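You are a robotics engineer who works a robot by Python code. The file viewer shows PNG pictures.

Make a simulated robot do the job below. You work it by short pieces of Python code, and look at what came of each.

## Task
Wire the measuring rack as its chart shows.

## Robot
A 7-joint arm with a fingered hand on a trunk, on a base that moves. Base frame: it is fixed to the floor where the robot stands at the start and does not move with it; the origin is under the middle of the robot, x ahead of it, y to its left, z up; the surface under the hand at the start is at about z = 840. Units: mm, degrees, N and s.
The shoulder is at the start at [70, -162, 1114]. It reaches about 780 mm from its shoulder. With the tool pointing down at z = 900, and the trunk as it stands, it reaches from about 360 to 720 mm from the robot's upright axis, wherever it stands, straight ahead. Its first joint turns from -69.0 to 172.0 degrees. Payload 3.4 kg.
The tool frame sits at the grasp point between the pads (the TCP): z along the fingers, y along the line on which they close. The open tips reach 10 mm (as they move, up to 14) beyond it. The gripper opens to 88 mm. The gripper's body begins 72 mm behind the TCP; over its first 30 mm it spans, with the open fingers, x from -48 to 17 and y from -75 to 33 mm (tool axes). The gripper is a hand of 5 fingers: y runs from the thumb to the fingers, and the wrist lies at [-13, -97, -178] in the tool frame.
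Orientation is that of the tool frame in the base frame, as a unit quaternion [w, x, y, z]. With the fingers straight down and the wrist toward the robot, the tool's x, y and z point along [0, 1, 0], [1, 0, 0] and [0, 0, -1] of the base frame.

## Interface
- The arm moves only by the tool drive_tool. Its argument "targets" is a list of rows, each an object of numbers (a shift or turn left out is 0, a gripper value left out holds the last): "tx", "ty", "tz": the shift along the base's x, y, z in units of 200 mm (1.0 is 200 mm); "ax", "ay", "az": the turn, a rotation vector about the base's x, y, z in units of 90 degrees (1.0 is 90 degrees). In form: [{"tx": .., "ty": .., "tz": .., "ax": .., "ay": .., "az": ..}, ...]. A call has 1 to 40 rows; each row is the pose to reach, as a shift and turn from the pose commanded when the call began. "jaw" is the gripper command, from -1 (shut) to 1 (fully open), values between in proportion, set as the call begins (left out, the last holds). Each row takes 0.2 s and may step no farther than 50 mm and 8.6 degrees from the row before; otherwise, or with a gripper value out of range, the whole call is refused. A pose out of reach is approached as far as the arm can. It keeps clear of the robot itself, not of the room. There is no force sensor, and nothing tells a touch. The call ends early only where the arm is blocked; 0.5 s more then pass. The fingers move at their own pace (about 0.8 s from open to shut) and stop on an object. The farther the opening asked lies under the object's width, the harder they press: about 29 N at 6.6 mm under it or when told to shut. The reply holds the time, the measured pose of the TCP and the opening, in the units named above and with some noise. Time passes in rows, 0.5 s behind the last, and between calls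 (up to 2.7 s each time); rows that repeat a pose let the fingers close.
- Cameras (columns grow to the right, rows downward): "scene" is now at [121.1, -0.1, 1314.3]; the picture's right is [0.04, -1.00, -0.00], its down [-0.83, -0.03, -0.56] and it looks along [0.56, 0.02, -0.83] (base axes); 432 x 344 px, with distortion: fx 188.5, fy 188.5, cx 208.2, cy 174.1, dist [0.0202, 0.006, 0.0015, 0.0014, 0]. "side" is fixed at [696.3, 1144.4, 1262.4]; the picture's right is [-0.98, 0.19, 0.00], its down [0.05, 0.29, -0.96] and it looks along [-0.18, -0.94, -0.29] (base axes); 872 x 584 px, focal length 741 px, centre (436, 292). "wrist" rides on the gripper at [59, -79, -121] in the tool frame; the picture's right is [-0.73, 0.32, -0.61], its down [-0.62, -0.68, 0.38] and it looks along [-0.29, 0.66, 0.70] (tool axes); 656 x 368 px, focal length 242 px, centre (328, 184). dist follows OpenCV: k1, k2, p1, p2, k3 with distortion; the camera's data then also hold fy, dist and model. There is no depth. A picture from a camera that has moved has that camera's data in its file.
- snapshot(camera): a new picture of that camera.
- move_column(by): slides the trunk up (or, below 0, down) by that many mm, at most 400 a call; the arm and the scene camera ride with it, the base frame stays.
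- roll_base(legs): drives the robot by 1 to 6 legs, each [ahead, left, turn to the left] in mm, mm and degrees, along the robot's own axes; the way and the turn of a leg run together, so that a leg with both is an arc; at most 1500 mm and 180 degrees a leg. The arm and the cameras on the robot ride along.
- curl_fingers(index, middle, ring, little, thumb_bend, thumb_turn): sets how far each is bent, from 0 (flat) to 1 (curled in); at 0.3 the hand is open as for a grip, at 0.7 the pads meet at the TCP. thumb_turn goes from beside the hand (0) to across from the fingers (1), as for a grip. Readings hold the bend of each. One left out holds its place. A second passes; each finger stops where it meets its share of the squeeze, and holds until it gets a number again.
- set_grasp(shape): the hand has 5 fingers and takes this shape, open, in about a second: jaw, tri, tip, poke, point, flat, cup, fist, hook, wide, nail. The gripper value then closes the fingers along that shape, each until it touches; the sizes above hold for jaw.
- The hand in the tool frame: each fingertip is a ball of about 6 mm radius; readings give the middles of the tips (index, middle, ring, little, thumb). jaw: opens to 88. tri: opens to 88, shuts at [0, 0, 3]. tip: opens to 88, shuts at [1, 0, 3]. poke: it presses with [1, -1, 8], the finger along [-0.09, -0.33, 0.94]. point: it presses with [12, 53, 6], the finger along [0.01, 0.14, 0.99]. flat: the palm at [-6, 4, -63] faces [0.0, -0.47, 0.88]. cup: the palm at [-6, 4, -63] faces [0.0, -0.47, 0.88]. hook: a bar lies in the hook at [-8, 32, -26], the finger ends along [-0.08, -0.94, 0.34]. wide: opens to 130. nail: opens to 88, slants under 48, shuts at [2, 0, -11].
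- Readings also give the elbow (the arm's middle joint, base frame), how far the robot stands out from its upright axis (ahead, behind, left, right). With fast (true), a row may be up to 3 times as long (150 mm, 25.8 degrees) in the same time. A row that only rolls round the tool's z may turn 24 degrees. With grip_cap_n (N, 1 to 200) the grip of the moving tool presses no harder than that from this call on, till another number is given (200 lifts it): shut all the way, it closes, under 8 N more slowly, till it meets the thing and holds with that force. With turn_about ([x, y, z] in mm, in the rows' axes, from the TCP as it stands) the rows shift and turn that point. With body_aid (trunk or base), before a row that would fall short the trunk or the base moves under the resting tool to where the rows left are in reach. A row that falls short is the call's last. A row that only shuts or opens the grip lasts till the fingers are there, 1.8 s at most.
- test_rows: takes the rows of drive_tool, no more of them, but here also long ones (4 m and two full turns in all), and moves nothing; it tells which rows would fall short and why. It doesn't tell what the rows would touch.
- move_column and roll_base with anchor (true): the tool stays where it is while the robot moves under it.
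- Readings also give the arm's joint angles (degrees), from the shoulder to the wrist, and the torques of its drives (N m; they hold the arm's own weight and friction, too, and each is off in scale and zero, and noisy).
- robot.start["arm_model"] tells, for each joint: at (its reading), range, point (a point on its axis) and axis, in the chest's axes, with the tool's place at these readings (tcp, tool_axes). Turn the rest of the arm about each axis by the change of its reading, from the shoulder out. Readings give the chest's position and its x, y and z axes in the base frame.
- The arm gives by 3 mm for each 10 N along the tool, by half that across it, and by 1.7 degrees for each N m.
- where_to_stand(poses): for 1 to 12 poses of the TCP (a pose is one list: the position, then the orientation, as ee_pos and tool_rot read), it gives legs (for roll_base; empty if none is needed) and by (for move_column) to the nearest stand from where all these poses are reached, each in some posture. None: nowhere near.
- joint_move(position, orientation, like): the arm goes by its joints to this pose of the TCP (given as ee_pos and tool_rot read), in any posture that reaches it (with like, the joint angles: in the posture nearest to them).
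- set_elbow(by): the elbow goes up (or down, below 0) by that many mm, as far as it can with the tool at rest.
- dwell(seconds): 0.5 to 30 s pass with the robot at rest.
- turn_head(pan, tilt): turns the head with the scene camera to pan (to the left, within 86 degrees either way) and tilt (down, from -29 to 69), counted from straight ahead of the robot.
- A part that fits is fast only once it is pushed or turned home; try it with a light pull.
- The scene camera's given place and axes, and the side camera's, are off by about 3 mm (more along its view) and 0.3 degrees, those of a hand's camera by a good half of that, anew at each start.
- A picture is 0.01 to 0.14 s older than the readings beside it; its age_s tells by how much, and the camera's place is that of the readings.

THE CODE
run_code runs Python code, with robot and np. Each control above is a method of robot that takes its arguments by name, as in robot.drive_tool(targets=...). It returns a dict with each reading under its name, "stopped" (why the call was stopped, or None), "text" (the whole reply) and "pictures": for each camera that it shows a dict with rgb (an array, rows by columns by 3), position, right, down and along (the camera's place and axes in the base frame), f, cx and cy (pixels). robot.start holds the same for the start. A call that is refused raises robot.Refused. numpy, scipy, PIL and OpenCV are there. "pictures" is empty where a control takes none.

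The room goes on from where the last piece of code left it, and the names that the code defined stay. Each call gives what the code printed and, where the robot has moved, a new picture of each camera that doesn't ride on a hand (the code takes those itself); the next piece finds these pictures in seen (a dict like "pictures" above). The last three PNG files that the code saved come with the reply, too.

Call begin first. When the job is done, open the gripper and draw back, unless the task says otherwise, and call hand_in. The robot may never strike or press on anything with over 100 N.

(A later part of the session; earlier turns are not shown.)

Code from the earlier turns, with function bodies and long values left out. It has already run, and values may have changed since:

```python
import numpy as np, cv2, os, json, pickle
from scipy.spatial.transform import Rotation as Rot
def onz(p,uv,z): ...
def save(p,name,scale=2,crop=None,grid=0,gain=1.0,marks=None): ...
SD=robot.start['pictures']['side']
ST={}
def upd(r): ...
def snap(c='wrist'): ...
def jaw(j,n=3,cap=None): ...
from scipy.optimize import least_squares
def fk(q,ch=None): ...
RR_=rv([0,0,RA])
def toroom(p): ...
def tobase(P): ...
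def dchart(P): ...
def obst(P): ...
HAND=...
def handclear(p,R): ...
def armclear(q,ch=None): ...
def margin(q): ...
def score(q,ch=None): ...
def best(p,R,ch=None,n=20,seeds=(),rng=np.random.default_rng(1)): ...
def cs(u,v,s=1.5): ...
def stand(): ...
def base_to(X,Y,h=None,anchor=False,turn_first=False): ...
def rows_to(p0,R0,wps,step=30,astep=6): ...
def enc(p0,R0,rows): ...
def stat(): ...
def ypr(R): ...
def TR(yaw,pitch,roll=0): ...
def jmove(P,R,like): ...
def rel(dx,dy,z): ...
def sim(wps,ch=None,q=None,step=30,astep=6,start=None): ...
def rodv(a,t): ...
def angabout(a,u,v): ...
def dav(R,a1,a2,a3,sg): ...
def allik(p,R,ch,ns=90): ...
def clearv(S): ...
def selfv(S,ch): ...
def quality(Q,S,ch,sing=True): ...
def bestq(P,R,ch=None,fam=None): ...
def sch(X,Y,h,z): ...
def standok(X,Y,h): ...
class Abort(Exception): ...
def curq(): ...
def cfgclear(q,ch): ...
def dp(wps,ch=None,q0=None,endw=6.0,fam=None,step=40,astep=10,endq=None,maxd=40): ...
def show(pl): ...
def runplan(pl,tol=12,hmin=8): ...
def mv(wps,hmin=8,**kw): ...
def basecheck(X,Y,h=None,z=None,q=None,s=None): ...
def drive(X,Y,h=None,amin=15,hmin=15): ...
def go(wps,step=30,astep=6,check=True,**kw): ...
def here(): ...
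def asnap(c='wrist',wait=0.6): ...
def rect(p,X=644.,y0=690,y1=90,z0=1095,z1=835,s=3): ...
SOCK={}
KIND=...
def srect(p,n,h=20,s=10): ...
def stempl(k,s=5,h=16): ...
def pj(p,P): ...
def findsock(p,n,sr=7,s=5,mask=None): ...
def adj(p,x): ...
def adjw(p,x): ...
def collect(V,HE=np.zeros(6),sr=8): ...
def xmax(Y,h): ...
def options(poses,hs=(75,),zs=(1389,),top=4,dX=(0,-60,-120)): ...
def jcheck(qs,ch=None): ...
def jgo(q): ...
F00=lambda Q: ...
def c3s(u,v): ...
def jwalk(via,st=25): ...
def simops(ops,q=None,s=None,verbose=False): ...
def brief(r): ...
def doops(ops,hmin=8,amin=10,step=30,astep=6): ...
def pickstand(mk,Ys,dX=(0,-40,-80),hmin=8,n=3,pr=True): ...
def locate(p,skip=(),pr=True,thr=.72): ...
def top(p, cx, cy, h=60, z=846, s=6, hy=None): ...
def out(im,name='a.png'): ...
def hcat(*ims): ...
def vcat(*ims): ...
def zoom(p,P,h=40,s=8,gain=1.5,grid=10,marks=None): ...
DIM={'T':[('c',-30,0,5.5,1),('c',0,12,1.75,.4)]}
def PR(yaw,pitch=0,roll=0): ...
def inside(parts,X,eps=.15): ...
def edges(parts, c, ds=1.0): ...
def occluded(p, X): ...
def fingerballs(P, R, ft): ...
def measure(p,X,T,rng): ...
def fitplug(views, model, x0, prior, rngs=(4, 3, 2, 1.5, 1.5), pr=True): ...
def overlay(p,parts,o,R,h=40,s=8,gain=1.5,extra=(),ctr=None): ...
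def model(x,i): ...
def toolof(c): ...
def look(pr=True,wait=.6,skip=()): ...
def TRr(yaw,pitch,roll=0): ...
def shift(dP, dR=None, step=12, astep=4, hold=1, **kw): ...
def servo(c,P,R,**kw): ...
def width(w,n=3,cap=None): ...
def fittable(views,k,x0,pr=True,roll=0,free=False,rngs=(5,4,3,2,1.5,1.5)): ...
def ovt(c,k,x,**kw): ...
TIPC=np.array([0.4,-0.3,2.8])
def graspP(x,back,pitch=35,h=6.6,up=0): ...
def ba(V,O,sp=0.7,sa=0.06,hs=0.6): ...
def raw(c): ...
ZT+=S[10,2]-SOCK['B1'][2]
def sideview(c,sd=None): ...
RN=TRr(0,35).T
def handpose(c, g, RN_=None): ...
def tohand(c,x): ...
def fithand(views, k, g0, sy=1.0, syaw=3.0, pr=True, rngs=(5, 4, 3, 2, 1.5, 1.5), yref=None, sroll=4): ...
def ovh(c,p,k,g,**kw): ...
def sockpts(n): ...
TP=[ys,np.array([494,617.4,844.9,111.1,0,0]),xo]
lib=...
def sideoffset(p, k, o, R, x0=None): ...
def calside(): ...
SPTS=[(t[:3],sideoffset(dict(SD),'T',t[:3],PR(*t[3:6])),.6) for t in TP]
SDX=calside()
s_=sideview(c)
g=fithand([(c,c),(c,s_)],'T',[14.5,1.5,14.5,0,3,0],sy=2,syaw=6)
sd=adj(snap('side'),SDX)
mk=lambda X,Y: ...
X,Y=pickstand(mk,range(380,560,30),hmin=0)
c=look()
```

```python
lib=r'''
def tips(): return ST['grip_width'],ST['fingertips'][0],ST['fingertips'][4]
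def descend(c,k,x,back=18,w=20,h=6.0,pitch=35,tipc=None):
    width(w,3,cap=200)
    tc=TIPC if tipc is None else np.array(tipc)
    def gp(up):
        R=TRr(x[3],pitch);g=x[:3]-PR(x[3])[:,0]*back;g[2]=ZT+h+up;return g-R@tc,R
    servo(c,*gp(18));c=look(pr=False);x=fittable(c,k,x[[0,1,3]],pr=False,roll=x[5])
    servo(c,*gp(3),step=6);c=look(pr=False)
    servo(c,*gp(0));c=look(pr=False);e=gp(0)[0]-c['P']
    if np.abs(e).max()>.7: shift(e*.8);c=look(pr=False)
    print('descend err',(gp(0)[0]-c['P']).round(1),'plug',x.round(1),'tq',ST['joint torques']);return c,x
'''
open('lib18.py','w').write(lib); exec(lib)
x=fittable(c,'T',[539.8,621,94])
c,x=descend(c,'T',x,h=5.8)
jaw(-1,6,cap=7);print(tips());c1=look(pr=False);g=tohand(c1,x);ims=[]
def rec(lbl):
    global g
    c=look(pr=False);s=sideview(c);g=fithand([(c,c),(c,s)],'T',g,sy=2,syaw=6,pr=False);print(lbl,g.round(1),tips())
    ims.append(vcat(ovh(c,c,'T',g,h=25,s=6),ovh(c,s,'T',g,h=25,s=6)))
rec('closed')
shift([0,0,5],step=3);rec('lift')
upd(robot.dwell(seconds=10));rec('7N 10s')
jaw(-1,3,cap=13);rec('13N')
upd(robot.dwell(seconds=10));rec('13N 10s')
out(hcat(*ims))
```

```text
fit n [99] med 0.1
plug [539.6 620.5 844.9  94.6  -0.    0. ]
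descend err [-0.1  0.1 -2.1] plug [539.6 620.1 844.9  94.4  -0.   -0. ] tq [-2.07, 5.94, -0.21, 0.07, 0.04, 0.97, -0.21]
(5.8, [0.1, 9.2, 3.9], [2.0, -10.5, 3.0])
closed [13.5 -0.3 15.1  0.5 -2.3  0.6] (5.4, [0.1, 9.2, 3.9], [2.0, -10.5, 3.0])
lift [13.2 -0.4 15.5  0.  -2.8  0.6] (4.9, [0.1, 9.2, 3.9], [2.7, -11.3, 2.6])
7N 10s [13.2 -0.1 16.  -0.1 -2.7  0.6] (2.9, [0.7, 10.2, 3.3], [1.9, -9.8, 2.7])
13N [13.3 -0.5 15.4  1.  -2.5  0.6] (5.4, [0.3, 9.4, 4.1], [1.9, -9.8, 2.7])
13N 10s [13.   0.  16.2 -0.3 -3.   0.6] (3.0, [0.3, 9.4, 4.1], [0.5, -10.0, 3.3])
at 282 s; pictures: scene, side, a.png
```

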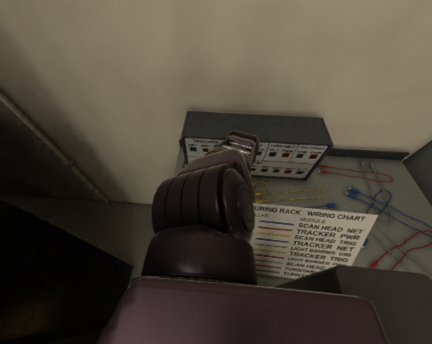

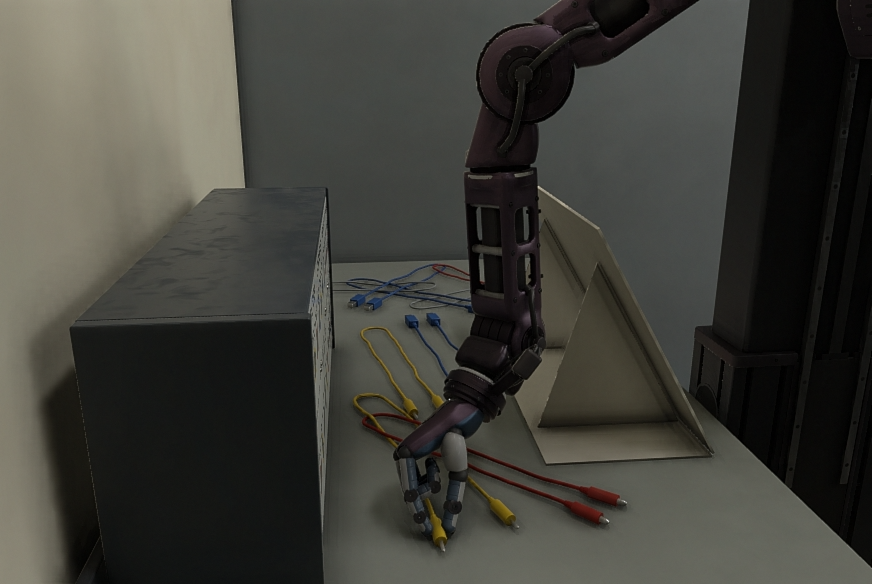

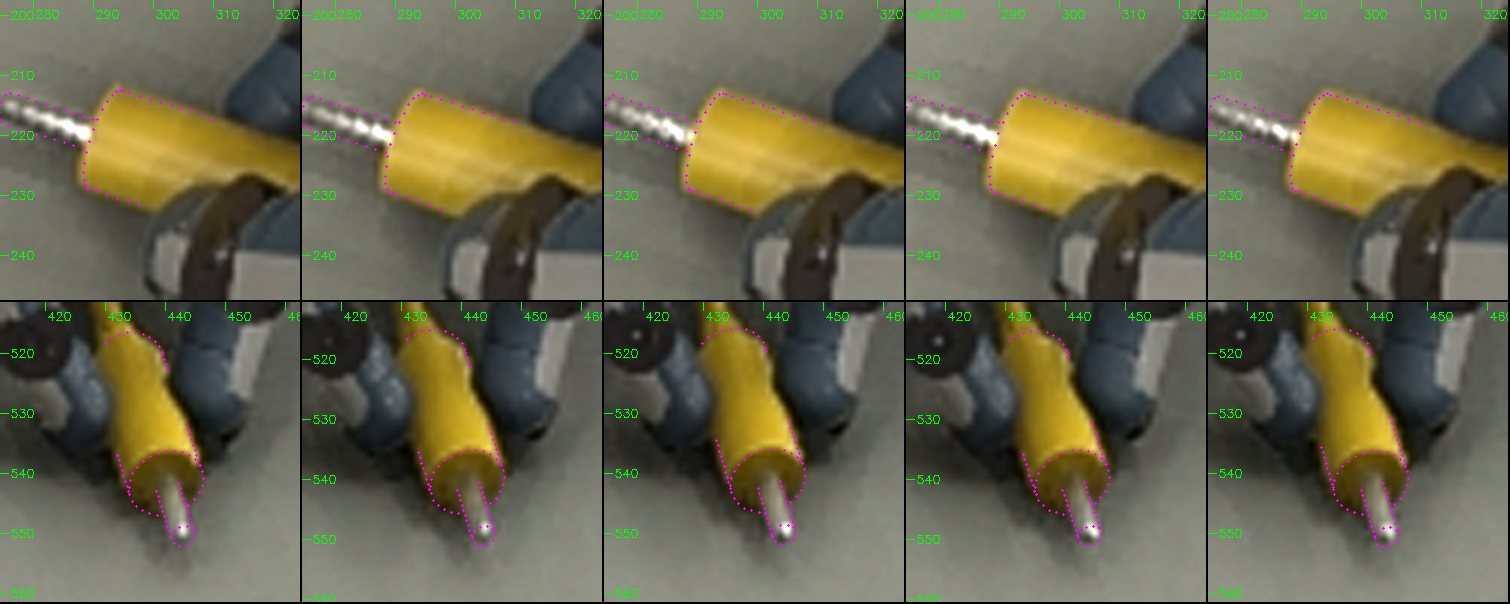

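```python
width(20,4,cap=200);shift([0,0,35]);upd(robot.set_grasp(shape='nail'));width(21,5);print(tips())
c=look();x=fittable(c,'T',x[[0,1,3]])
NAILC=np.array([2.0,0,-10.7])
c,x=descend(c,'T',x,w=21,h=7.5,tipc=NAILC);print(tips())
ims=[];g=tohand(c,x)
rec('open')
jaw(-1,6,cap=5);rec('closed 5N')
shift([0,0,8],step=3);rec('lift');print(look(pr=False)['P'])
upd(robot.dwell(seconds=10));rec('10s')
out(hcat(*ims))
```

```text
(20.6, [2.0, 15.9, -9.9], [1.3, -17.7, -10.7])
loc ['B1'] [ 0.24 -0.2   0.26 -0.   -0.   -0.  ] rms 0.01
fit n [50] med 0.27
plug [539.8 621.  844.9  92.2  -0.   -0. ]
descend err [-0.5 -0.   0.1] plug [539.  620.9 844.9  94.1  -0.   -0. ] tq [-1.6, 7.68, 0.56, -0.39, 0.04, -0.08, 0.04]
(20.7, [2.0, 15.9, -9.9], [1.3, -17.7, -10.7])
open [19.4 -1.1 -3.   0.9 11.1 -0.3] (20.6, [1.9, 17.3, -9.8], [1.3, -17.7, -10.7])
closed 5N [18.5 -3.2 -1.8  3.2  4.6 -0.3] (6.3, [3.4, 7.8, -9.9], [2.1, -12.6, -11.2])
lift [18.6 -3.5 -1.9  4.2  5.9 -0.3] (6.3, [3.4, 7.8, -9.9], [2.1, -12.6, -11.2])
[539.82 608.19 845.05]
10s [18.6 -3.4 -1.9  4.1  6.1 -0.3] (6.3, [3.4, 7.8, -9.9], [2.1, -12.6, -11.2])
at 310 s; pictures: scene, side, a.png
```

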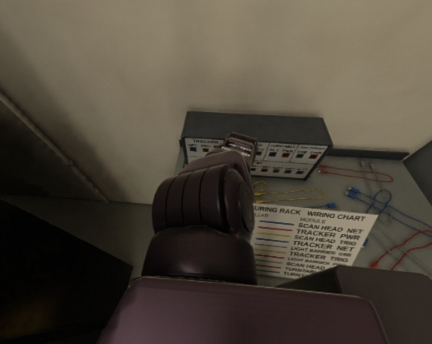

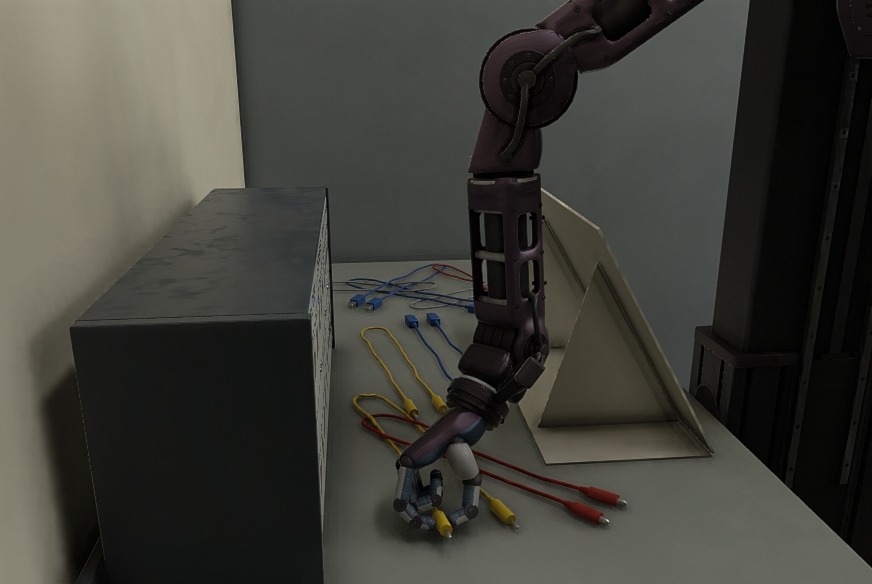

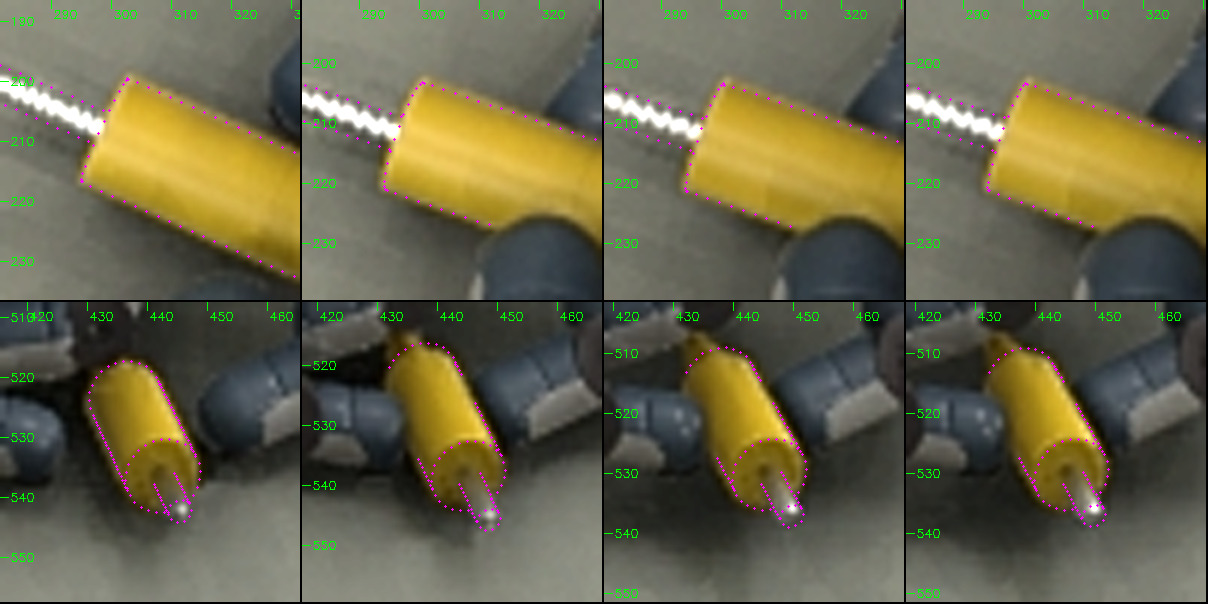

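```python
ims=[]
for cap in (10,16,22):
    jaw(-1,3,cap=cap);upd(robot.dwell(seconds=8));rec('%dN'%cap)
    if abs(ST['fingertips'][0][1]-ST['fingertips'][4][1])<14: break
jaw(-1,3,cap=10);rec('10N')
out(hcat(*ims))
```

```text
10N [18.9 -3.  -1.8  2.3  6.2 -0.3] (5.9, [3.3, 7.2, -10.4], [3.0, -13.0, -11.3])
16N [18.9 -3.3 -2.4  3.7  6.7 -0.3] (6.2, [3.1, 6.5, -10.5], [2.5, -11.9, -12.0])
22N [19.9 -5.2 -3.1 10.6  8.7 -0.3] (5.6, [4.7, 7.2, -10.4], [2.5, -11.9, -12.0])
10N [18.8 -4.3 -2.   7.9  6.9 -0.3] (5.2, [2.4, 7.9, -9.8], [1.9, -12.4, -11.8])
at 340 s; pictures: scene, side, a.png
```

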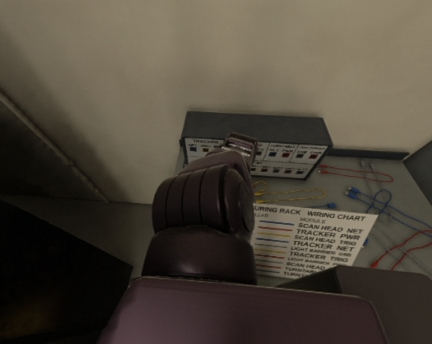

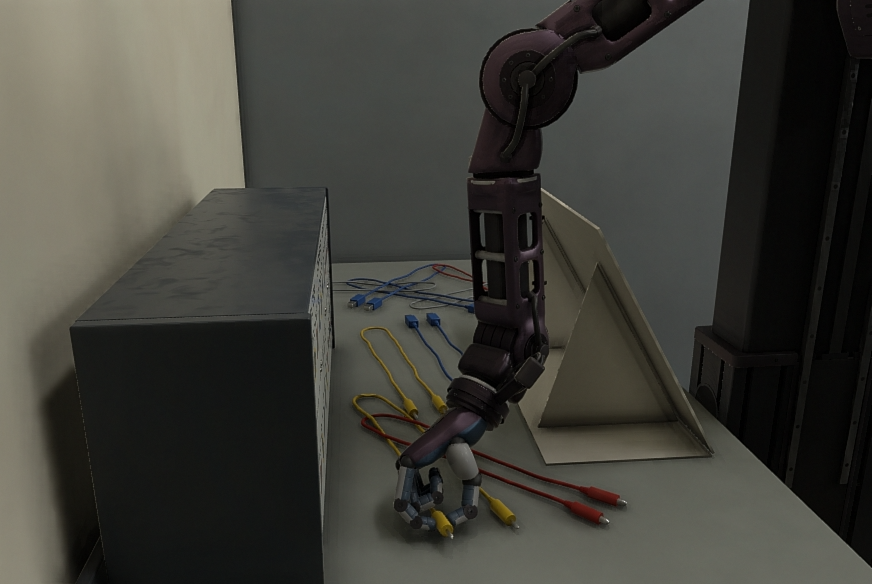

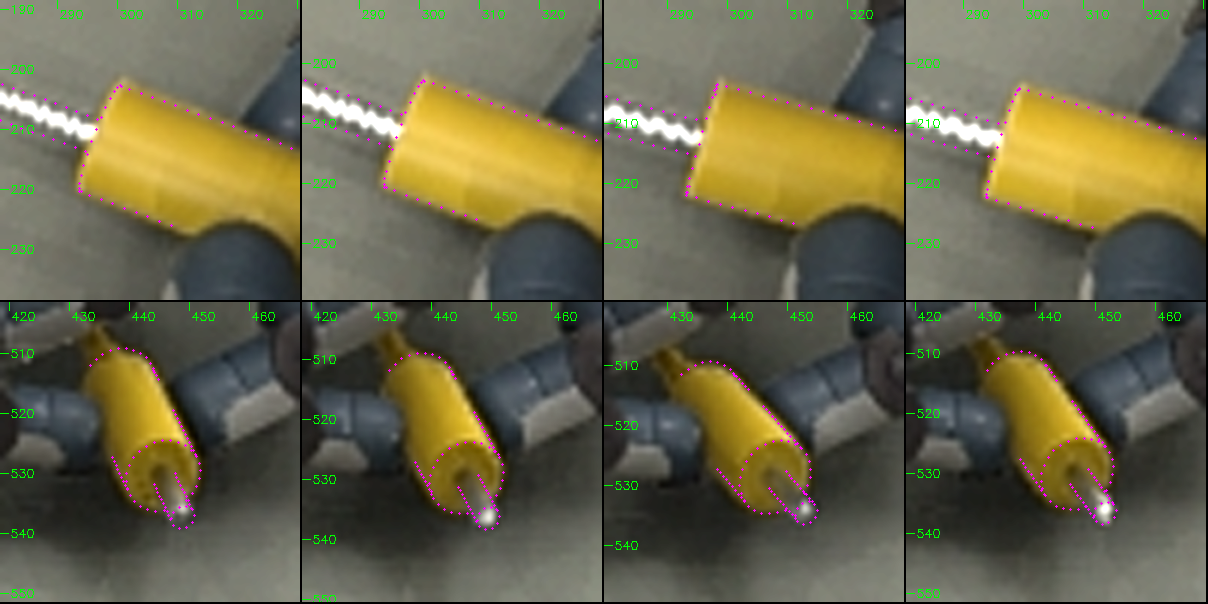

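```python
shift([0,0,-6.5]);width(21,4);shift([0,0,20]);c=look(pr=False);x=fittable(c,'T',x[[0,1,3]])
c,x=descend(c,'T',x,w=21,h=7.0,tipc=NAILC,pitch=30,back=19);ims=[];g=tohand(c,x);rec('open')
jaw(-1,6,cap=5);jaw(-1,2,cap=10);rec('closed')
shift([0,0,30],step=6);rec('lift')
doops([('go',([560,595,895],TR(90,30))),('anchor',0,520)],step=20,astep=5);rec('anchored')
doops([('go',([585,560,900],TR(45,30)))],step=15,astep=4);rec('45')
doops([('go',([590,531,895],TR(0,30)))],step=15,astep=4);rec('0');stat()
out(hcat(*ims))
```

```text
fit n [66] med 0.25
plug [537.3 622.7 844.9  99.9  -0.    0. ]
descend err [-0.5  0.7  0.4] plug [537.7 623.1 844.9  99.5  -0.    0. ] tq [-1.51, 8.88, 0.68, -0.5, 0.08, -0.26, 0.03]
open [18.6 -0.8  0.2  0.2  4.9  0. ] (21.9, [2.2, 16.8, -10.9], [1.9, -17.1, -11.2])
closed [18.3 -2.8  0.2  2.6  3.5  0. ] (7.1, [3.0, 8.0, -10.1], [1.8, -12.0, -11.9])
lift [18.4 -3.2 -0.2  3.1  6.2  0. ] (6.7, [3.0, 8.0, -10.1], [1.8, -12.7, -10.9])
anchored [18.8 -2.6 -0.5  2.2  8.1  0. ] (6.6, [3.0, 8.0, -10.1], [1.4, -12.0, -11.8])
45 [19.  -2.2 -1.1 -0.8  6.8  0. ] (6.6, [3.0, 8.0, -10.1], [1.4, -12.0, -11.8])
0 [19.5 -3.6 -1.6  5.1 11.6  0. ] (6.3, [3.0, 8.0, -10.1], [1.4, -12.0, -11.8])
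t 364.9 P [589.1 531.4 896. ] ypr [ 0.1 29.9 -0.2] q [ -24.   69.  -47.   70.   51.  -59. -151.] elb [ 440.  560. 1296.] w 6.3 stand [   1.  519.   91. 1419.] clr ('chart', 102.5)
at 365 s; pictures: scene, side, a.png
```

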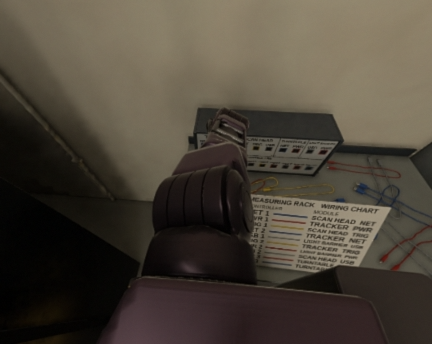

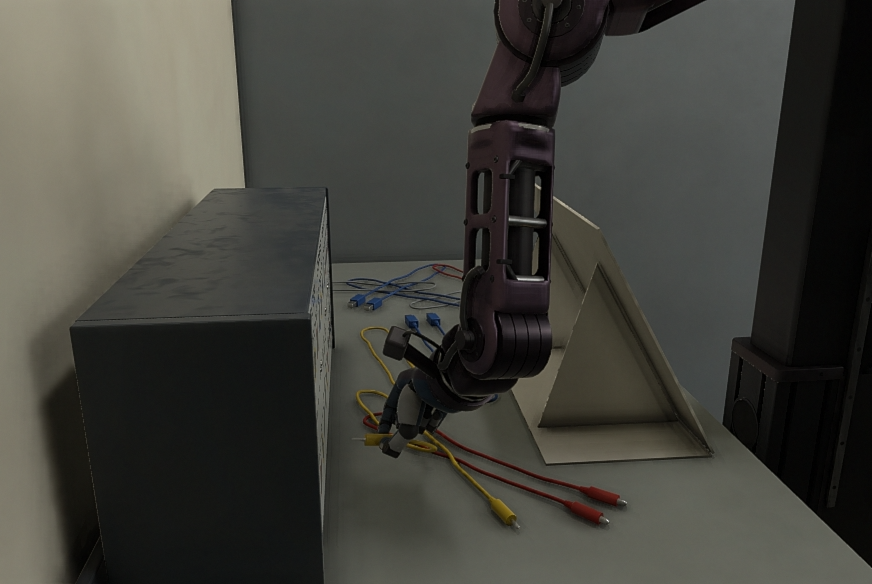

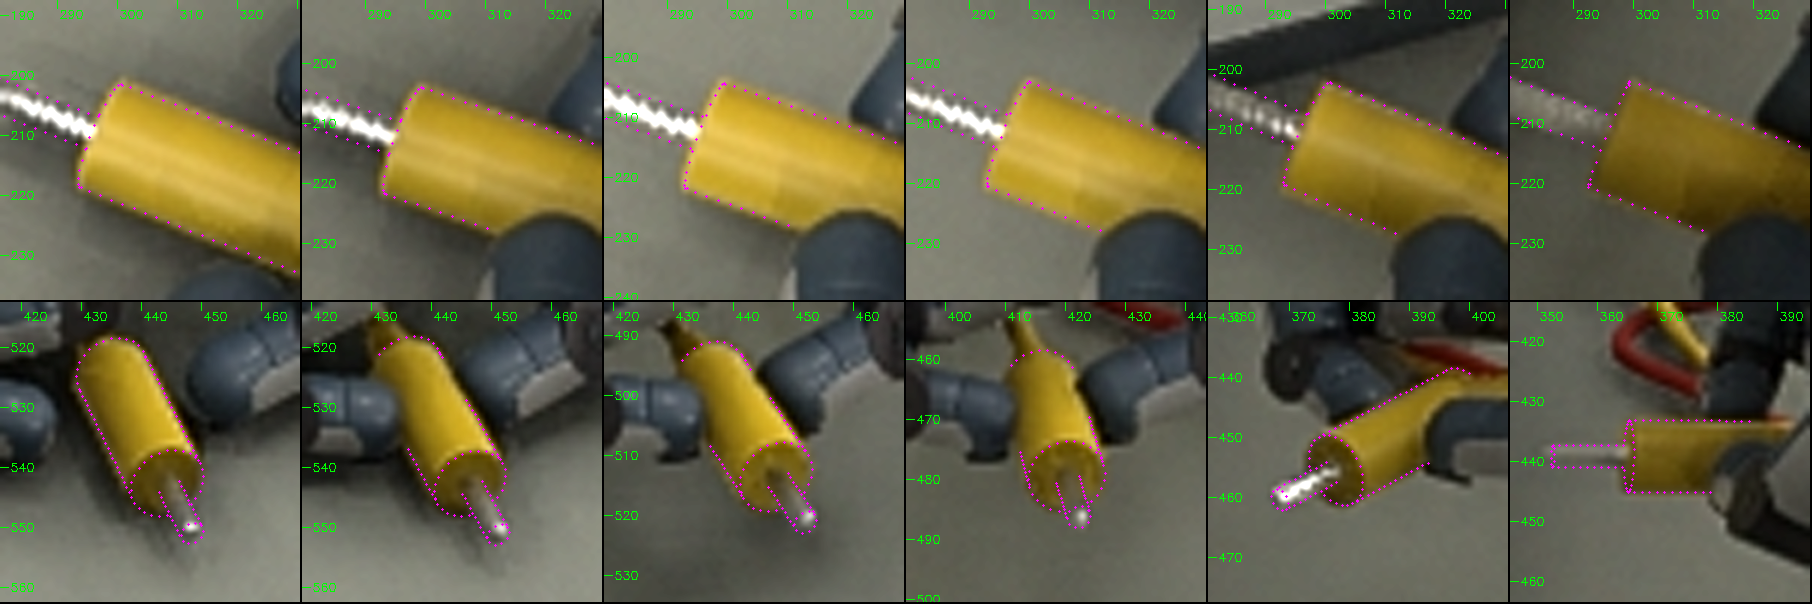

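```python
c=look();s_=sideview(c);cp=toroom(c['position']);print(cp,c['P'])
mk_=[pj(s_,cp+[d,0,0])[0] for d in (0,10,20,30)]+[pj(s_,np.array([646.1,cp[1],z]))[0] for z in range(980,1060,10)]
out(hcat(zoom(s_,cp+[15,0,0],50,7,gain=2.2,marks=mk_),save(c,None,1.9,gain=1.5,marks=[pj(c,SOCK['B3'])[0]])))
```

```text
loc ['B2', 'B3', 'B4', 'B5', 'B6', 'B7', 'B8', 'B9', 'B10'] [-0.17  0.49  0.34 -0.02 -0.    0.09] rms 0.08
[ 577.68  614.81 1031.85] [588.32 531.55 895.91]
at 366 s; pictures: scene, side, a.png
```

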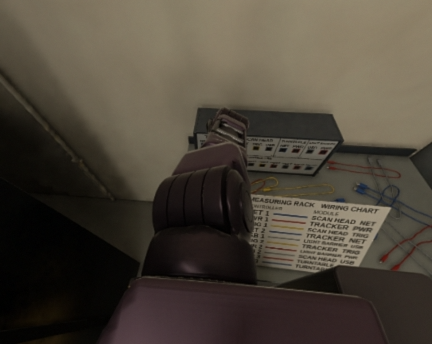

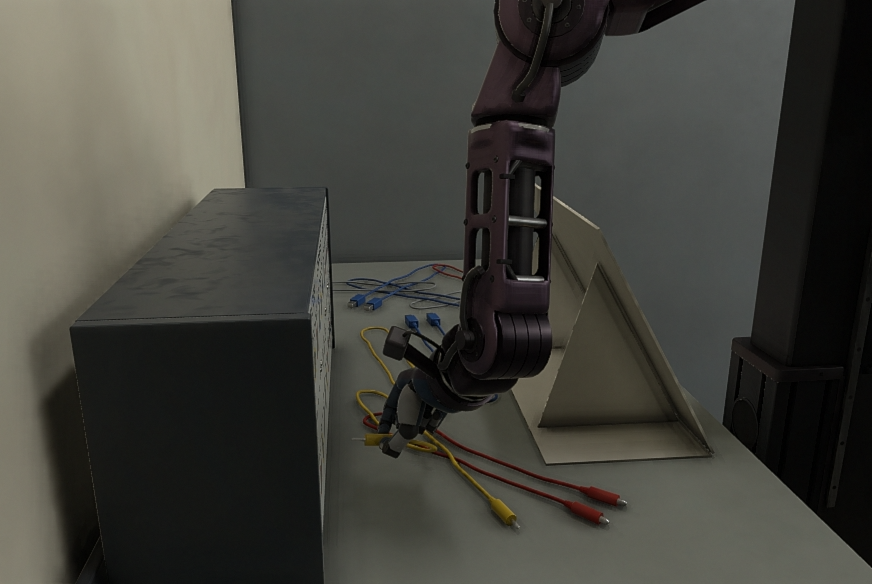

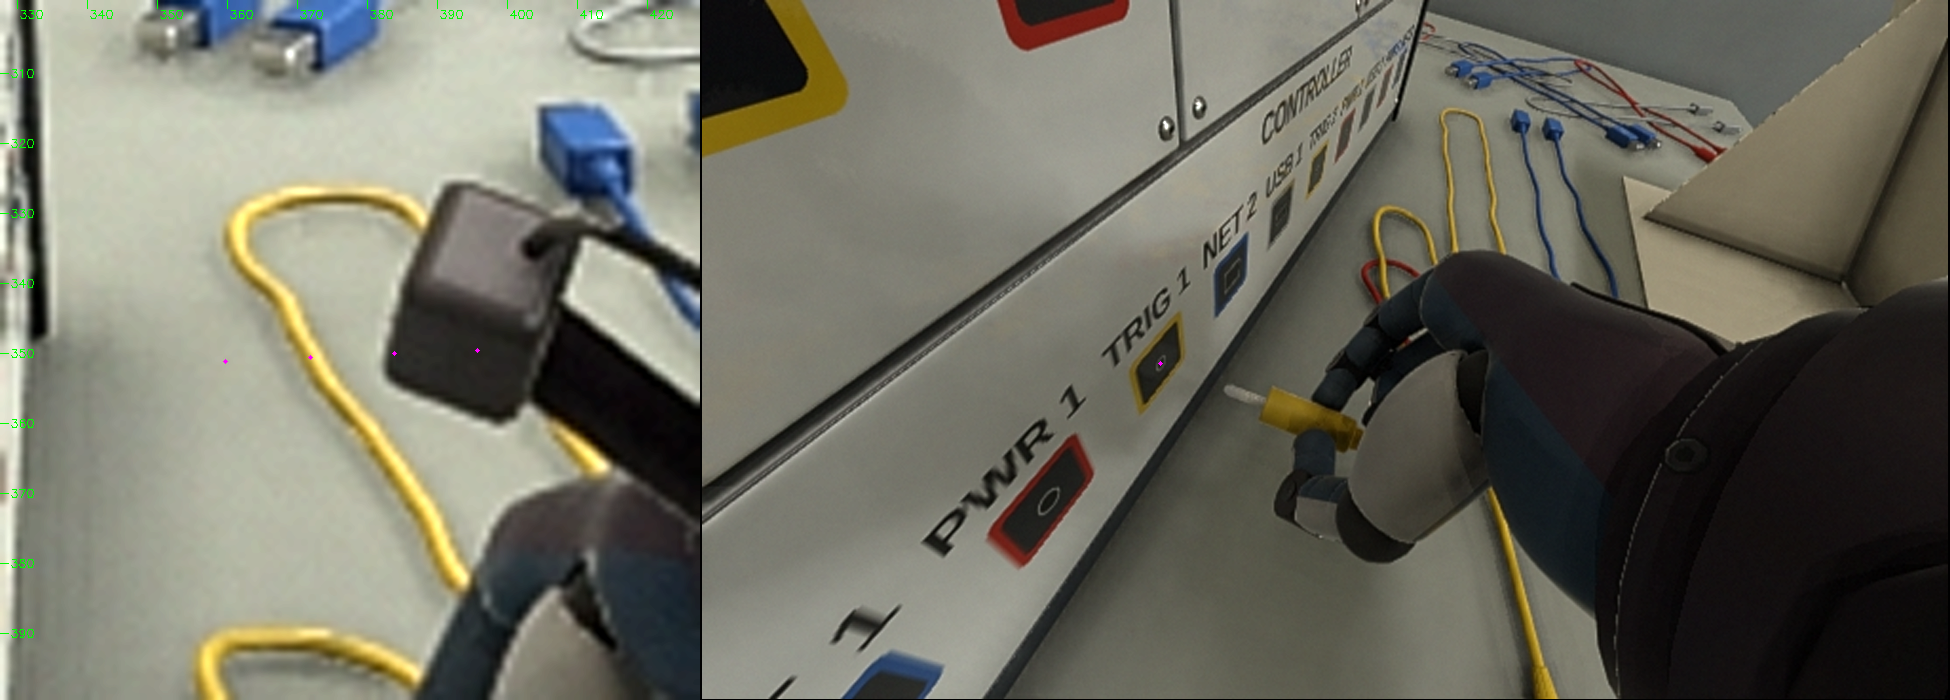

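```python
lib=r'''
XF=float(SOCK['B1'][0]);NAILC=np.array([2.0,0,-10.7])
_occ0=occluded if '_occ0' not in globals() else _occ0
def occluded(p,X): return _occ0(p,X)|((X[:,0]>XF-.3)&(X[:,1]>95))
def fingerballs(P,R,ft):
    B=[];ft=np.array(ft);nail=ST['shape']=='nail'
    for tip,sg,root,rr in[(ft[4],-1,(0,-32,-62),(7,9,11,17)),(ft[0],1,(8,25,-58),(6.5,8,9,13))]:
        dip=tip+([0,sg*14,-3] if nail else [0,sg*7,-12]);pip=dip+([0,sg*5,-18] if nail else [0,sg*6,-15]);pts=[tip,dip,pip,np.array(root,float)]
        for a in range(3):
            for t in np.linspace(0,1,6): B.append((pts[a]+(pts[a+1]-pts[a])*t,rr[a]+(rr[a+1]-rr[a])*t))
    B+=[(np.array(h[0],float),h[1]) for h in HAND[1:7]]
    return [(P+R@b,r) for b,r in B]
def tiplen(k): return DIM[k][1][2]
def tipof(c,g,k): o,R=handpose(c,g);return o+R[:,0]*tiplen(k)
def pang(R):
    a=Rot.from_matrix(R).as_euler('ZYX',degrees=True);return np.array([a[0],-a[1],a[2]])
def wrench(tq0):
    q=curq();p,R,pts,ax=fk(q);J=np.cross(ax,p-pts)/1000;d=np.array(ST['joint torques'])-tq0;w=np.array([1,1,1.5,1.5,4,4,4])
    return toroom(np.linalg.lstsq(J*w[:,None],d*w,rcond=None)[0])
def insR(g,k,pmin=27.5):
    Rp=RN@PR(g[3],g[4],g[5] if k in 'NU' else 0);R=Rp.T
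    a=ypr(RR_@R);yaw=np.clip(a[0],-3,12);pit=max(a[1],pmin+max(0,-yaw)*.6)
    return TRr(yaw,pit,a[2] if k in'NU' else 0)
def see(k,g,side=True,**kw):
    c=look(pr=False,wait=.5);vs=[(c,c)]
    if side: s=sideview(c);vs.append((c,s))
    else: s=None
    kw.setdefault('sy',1.5);kw.setdefault('syaw',4);kw.setdefault('rngs',(3,2,1.5,1.5))
    g=fithand(vs,k,g,pr=False,**kw);return c,s,g
def align(n,g,d,its=3,tol=.35,off=(0,0),turn=True,**kw):
    k=KIND[n];c,s,g=see(k,g,**kw)
    for it in range(its):
        R=insR(g,k) if turn and it<2 else c['R'];tgt=SOCK[n]+[-d,off[0],off[1]]
        t=g[:3]+RN@PR(*g[3:6])[:,0]*tiplen(k);P=tgt-R@t;e=tgt-tipof(c,g,k)
        if it and np.abs(e[1:]).max()<tol and abs(e[0])<1: break
        servo(c,P,R,step=6);c,s,g=see(k,g,**kw)
    print(n,'tip',(tipof(c,g,k)-SOCK[n]).round(1),'ang',pang(handpose(c,g)[1]).round(1),'g',g.round(1),'loc',c['n'],'cam gap',round(XF-toroom(c['position'])[0],1))
    return c,s,g
def ov2(c,s,k,g,n,h=30,sc=7):
    e=[SOCK[n]];ctr=handpose(c,g)[0]
    return hcat(ovh(c,c,k,g,h=h,s=sc,extra=e,gain=2,ctr=ctr),ovh(c,s,k,g,h=h,s=sc,extra=e,gain=2,ctr=ctr))
'''
open('lib19.py','w').write(lib); exec(lib)
c,s,g=align('B3',g,10,its=2)
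c,s,g=align('B3',g,3,its=4,turn=False)
out(ov2(c,s,'T',g,'B3',sc=12))
```

```text
B3 tip [-9.8 -0.3  0. ] ang [2.6 7.6 0.5] g [19.8 -3.7 -1.6  5.6 13.1  0. ] loc 8 cam gap 43.9
B3 tip [-2.2 -0.2 -0.2] ang [1.9 8.  0.5] g [19.8 -3.6 -1.3  5.  13.5  0. ] loc 7 cam gap 36.4
at 372 s; pictures: scene, side, a.png
```

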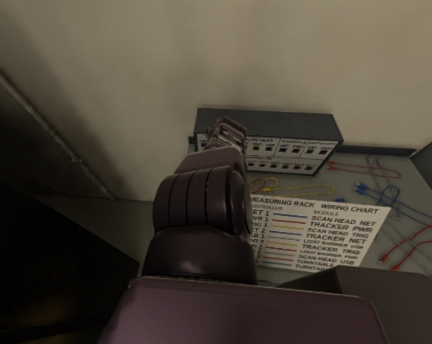

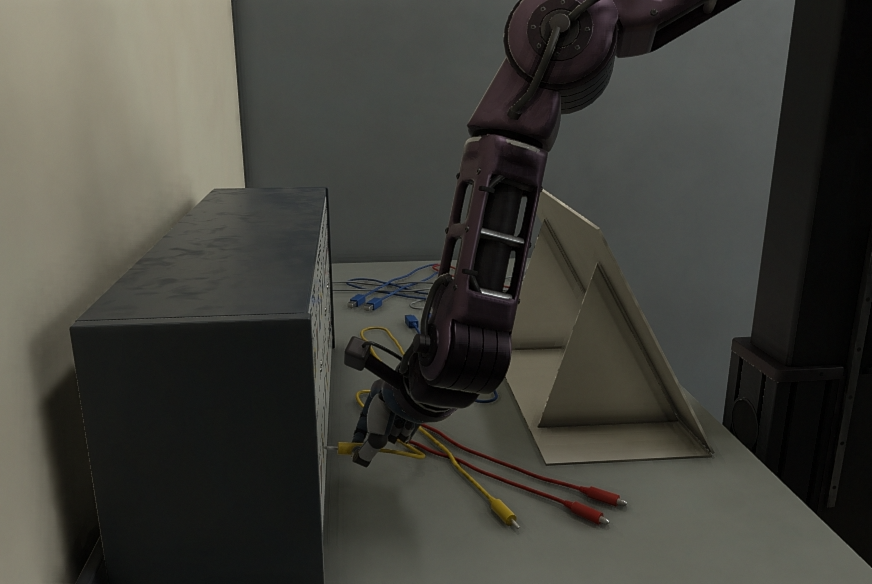

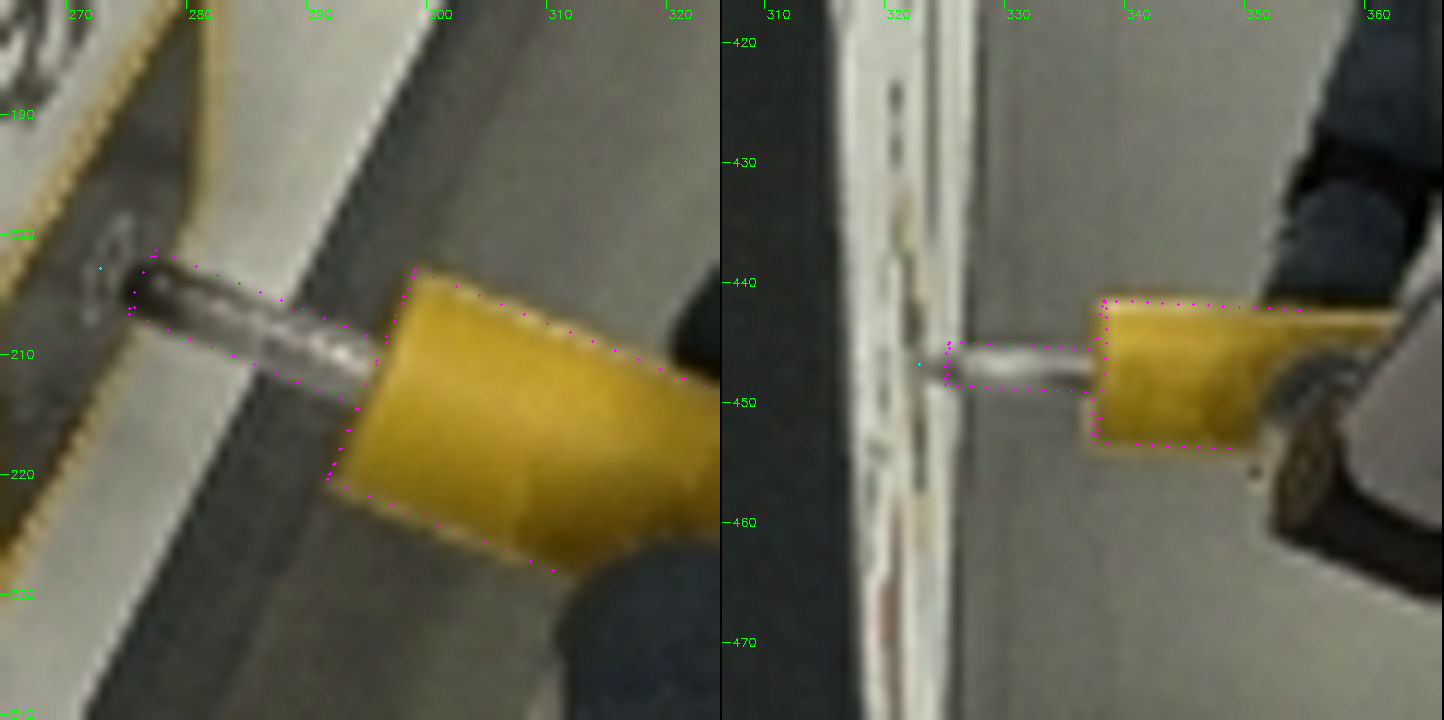

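```python
tq0=np.array(ST['joint torques']);P0=c['P'].copy();cmd=np.zeros(3);ims=[]
def stepin(d,n='B3',k='T',im=True):
    global c,s,g,cmd
    shift(d,step=2);cmd=cmd+d;c,s,g=see(k,g);o,R=handpose(c,g)
    print('cmd',cmd.round(1),'lag',(cmd-(c['P']-P0)).round(1),'F',wrench(tq0).round(1),'tip',(tipof(c,g,k)-SOCK[n]).round(1),'ang',pang(R).round(1),'g',g.round(1),c['n'])
    if im: ims.append(vcat(ovh(c,c,k,g,h=25,s=7,extra=[SOCK[n]],gain=2,ctr=SOCK[n]-[8,0,0]),ovh(c,s,k,g,h=25,s=7,extra=[SOCK[n]],gain=2,ctr=SOCK[n]-[12,0,0])))
for i in range(4): stepin(np.array([1.4,0,0.1]))
out(hcat(*ims))
```

```text
cmd [1.4 0.  0.1] lag [ 0.3 -0.6 -0.1] F [-0.  -0.2 -0.3] tip [-1.   0.1 -0.4] ang [1.9 7.9 0.6] g [19.7 -3.3 -0.9  4.9 13.3  0. ] 5
cmd [2.8 0.  0.2] lag [ 0.4 -0.  -1. ] F [ 0.  -0.1 -0.4] tip [ 0.2 -0.4  1. ] ang [2.  7.8 0.5] g [19.8 -3.3 -1.3  5.1 13.3  0. ] 7
cmd [4.2 0.  0.3] lag [ 0.4  0.3 -1. ] F [ 1.1 -0.   0.2] tip [ 1.1 -0.1  0.6] ang [3.1 6.7 0.6] g [19.3 -3.7 -1.3  6.2 12.1  0. ] 7
cmd [5.6 0.  0.4] lag [ 1.1 -0.5 -0.7] F [ 3.1 -0.3 -0.7] tip [1.7 0.2 1. ] ang [2.1 7.1 0.5] g [19.5 -3.4 -1.9  5.2 12.5  0. ] 7
at 377 s; pictures: scene, side, a.png
```

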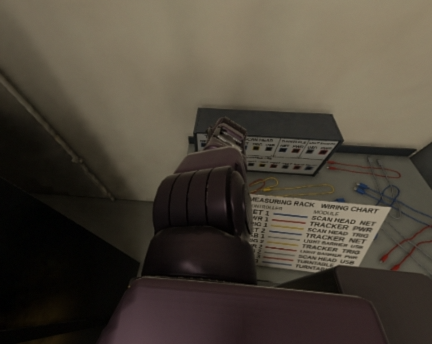

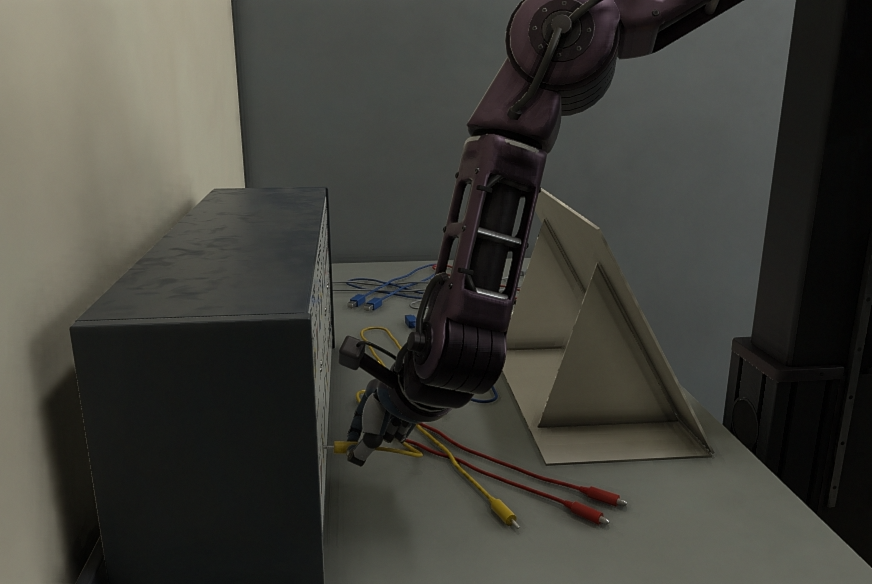

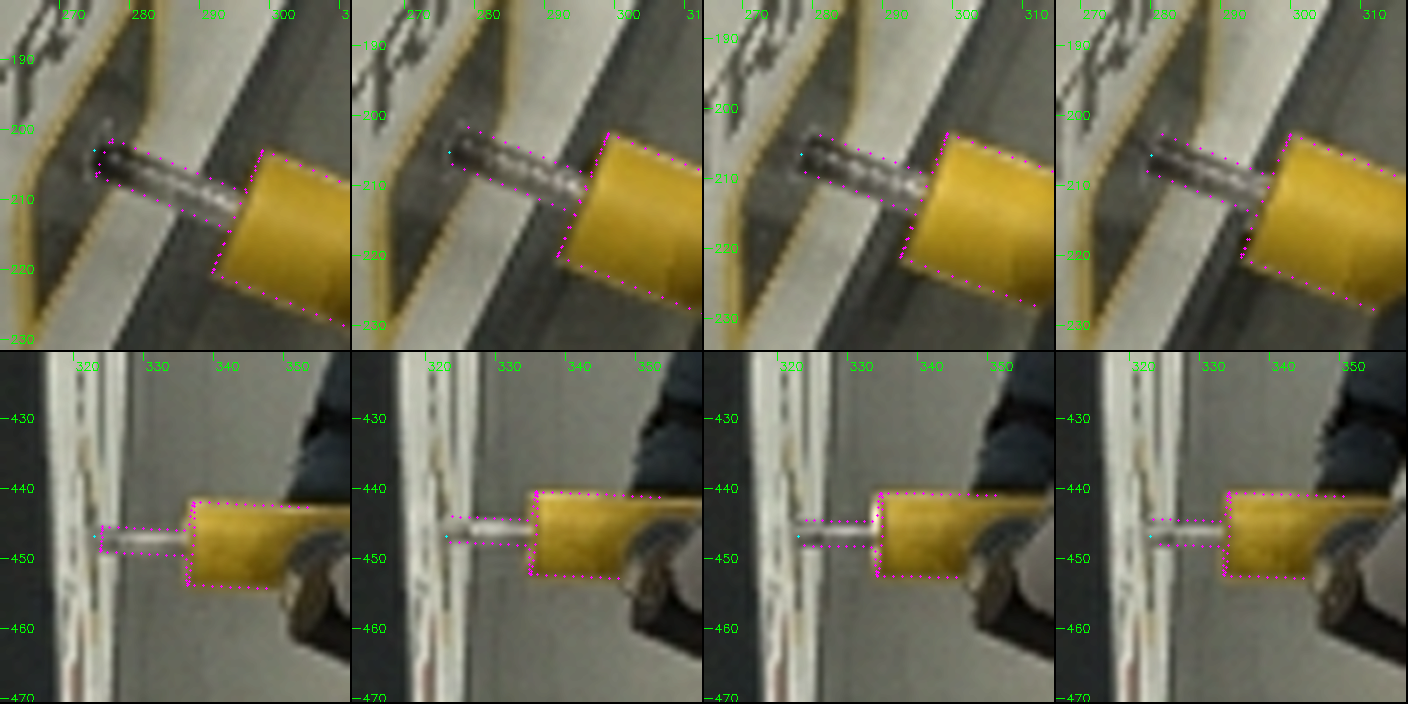

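```python
ims=[]
for d in ([0.5,0,-.7],[1.4,0,0],[1.4,0,0],[1.4,0,0]): stepin(np.array(d))
out(hcat(*ims))
```

```text
cmd [ 6.1  0.  -0.3] lag [ 1.5 -0.3 -0.7] F [ 3.4  0.4 -0.8] tip [ 1.9 -0.2  0.5] ang [1.5 6.9 0.5] g [19.6 -3.3 -2.   4.5 12.3  0. ] 5
cmd [ 7.5  0.  -0.3] lag [ 2.4  0.2 -0.7] F [4.3 0.1 0.5] tip [ 2.1 -0.4  0.4] ang [2.3 7.2 0.6] g [19.3 -3.5 -2.2  5.4 12.7  0. ] 7
cmd [ 8.9  0.  -0.3] lag [ 3.2 -0.1 -0.9] F [ 5.3 -0.8  0.1] tip [ 2.1 -0.3  0.4] ang [1.8 7.3 0.5] g [18.6 -3.3 -2.1  4.8 12.8  0. ] 4
cmd [10.3  0.  -0.3] lag [ 3.8  0.1 -0.6] F [ 7.  -0.7  0.6] tip [ 2.5 -0.5  0.1] ang [1.9 6.8 0.5] g [18.3 -3.3 -2.4  5.  12.3  0. ] 7
at 381 s; pictures: scene, side, a.png
```

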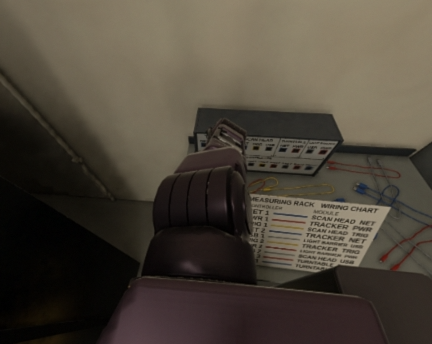

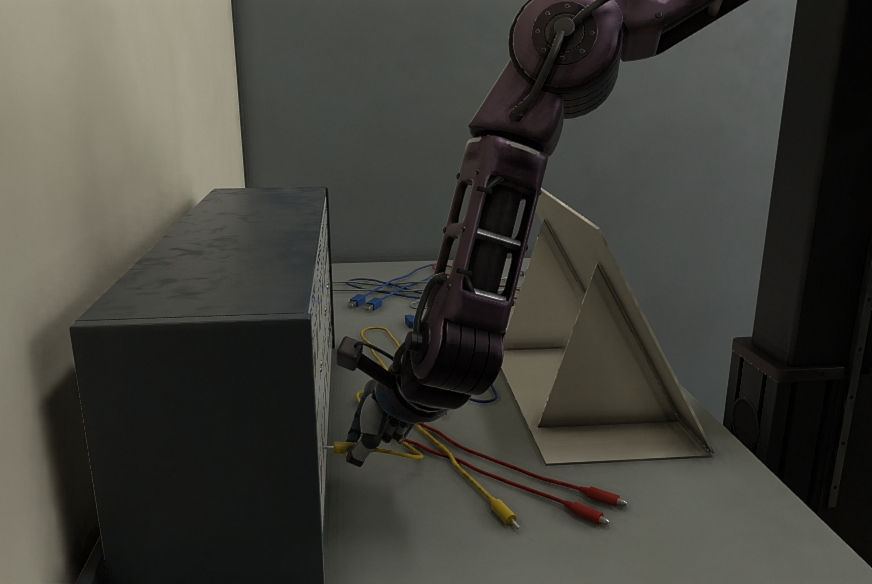

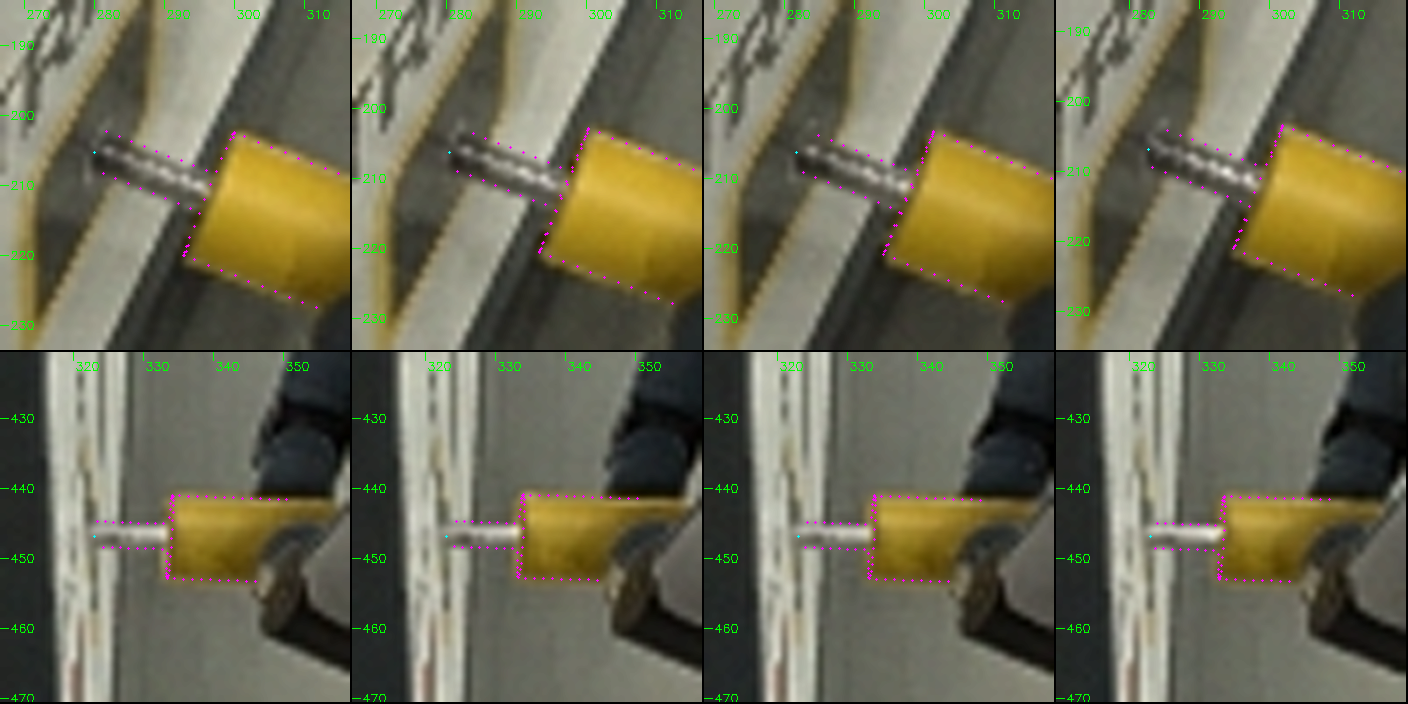

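```python
ims=[]
for d in ([-1.5,0,1.5],[0,.5,1.5],[0,.5,1.2],[0,0,1.0]): stepin(np.array(d))
out(hcat(*ims))
```

```text
cmd [8.8 0.  1.2] lag [ 2.4 -0.3 -0.5] F [ 5.5 -0.7  0.9] tip [ 2.6 -0.2  0.8] ang [2.1 6.2 0.6] g [18.3 -3.1 -1.8  5.1 11.7  0. ] 7
cmd [8.8 0.5 2.7] lag [ 2.3 -0.1 -0.4] F [ 5.  -0.8  0.7] tip [ 3.1 -0.4  0.6] ang [1.8 4.4 0.5] g [18.  -2.7 -0.6  4.7  9.9  0. ] 7
cmd [8.8 1.  3.9] lag [ 1.  -0.5 -0.8] F [ 2.3 -0.5  1.3] tip [5.1 0.  1.3] ang [1.2 2.8 0.4] g [18.3 -2.4  0.3  4.1  8.3  0. ] 6
cmd [8.8 1.  4.9] lag [ 0.7 -0.5 -0.9] F [ 2.7 -0.7  0.8] tip [5.6 0.1 1.4] ang [2.5 2.7 0.6] g [18.1 -2.2  1.1  5.4  8.2  0. ] 7
at 386 s; pictures: scene, side, a.png
```

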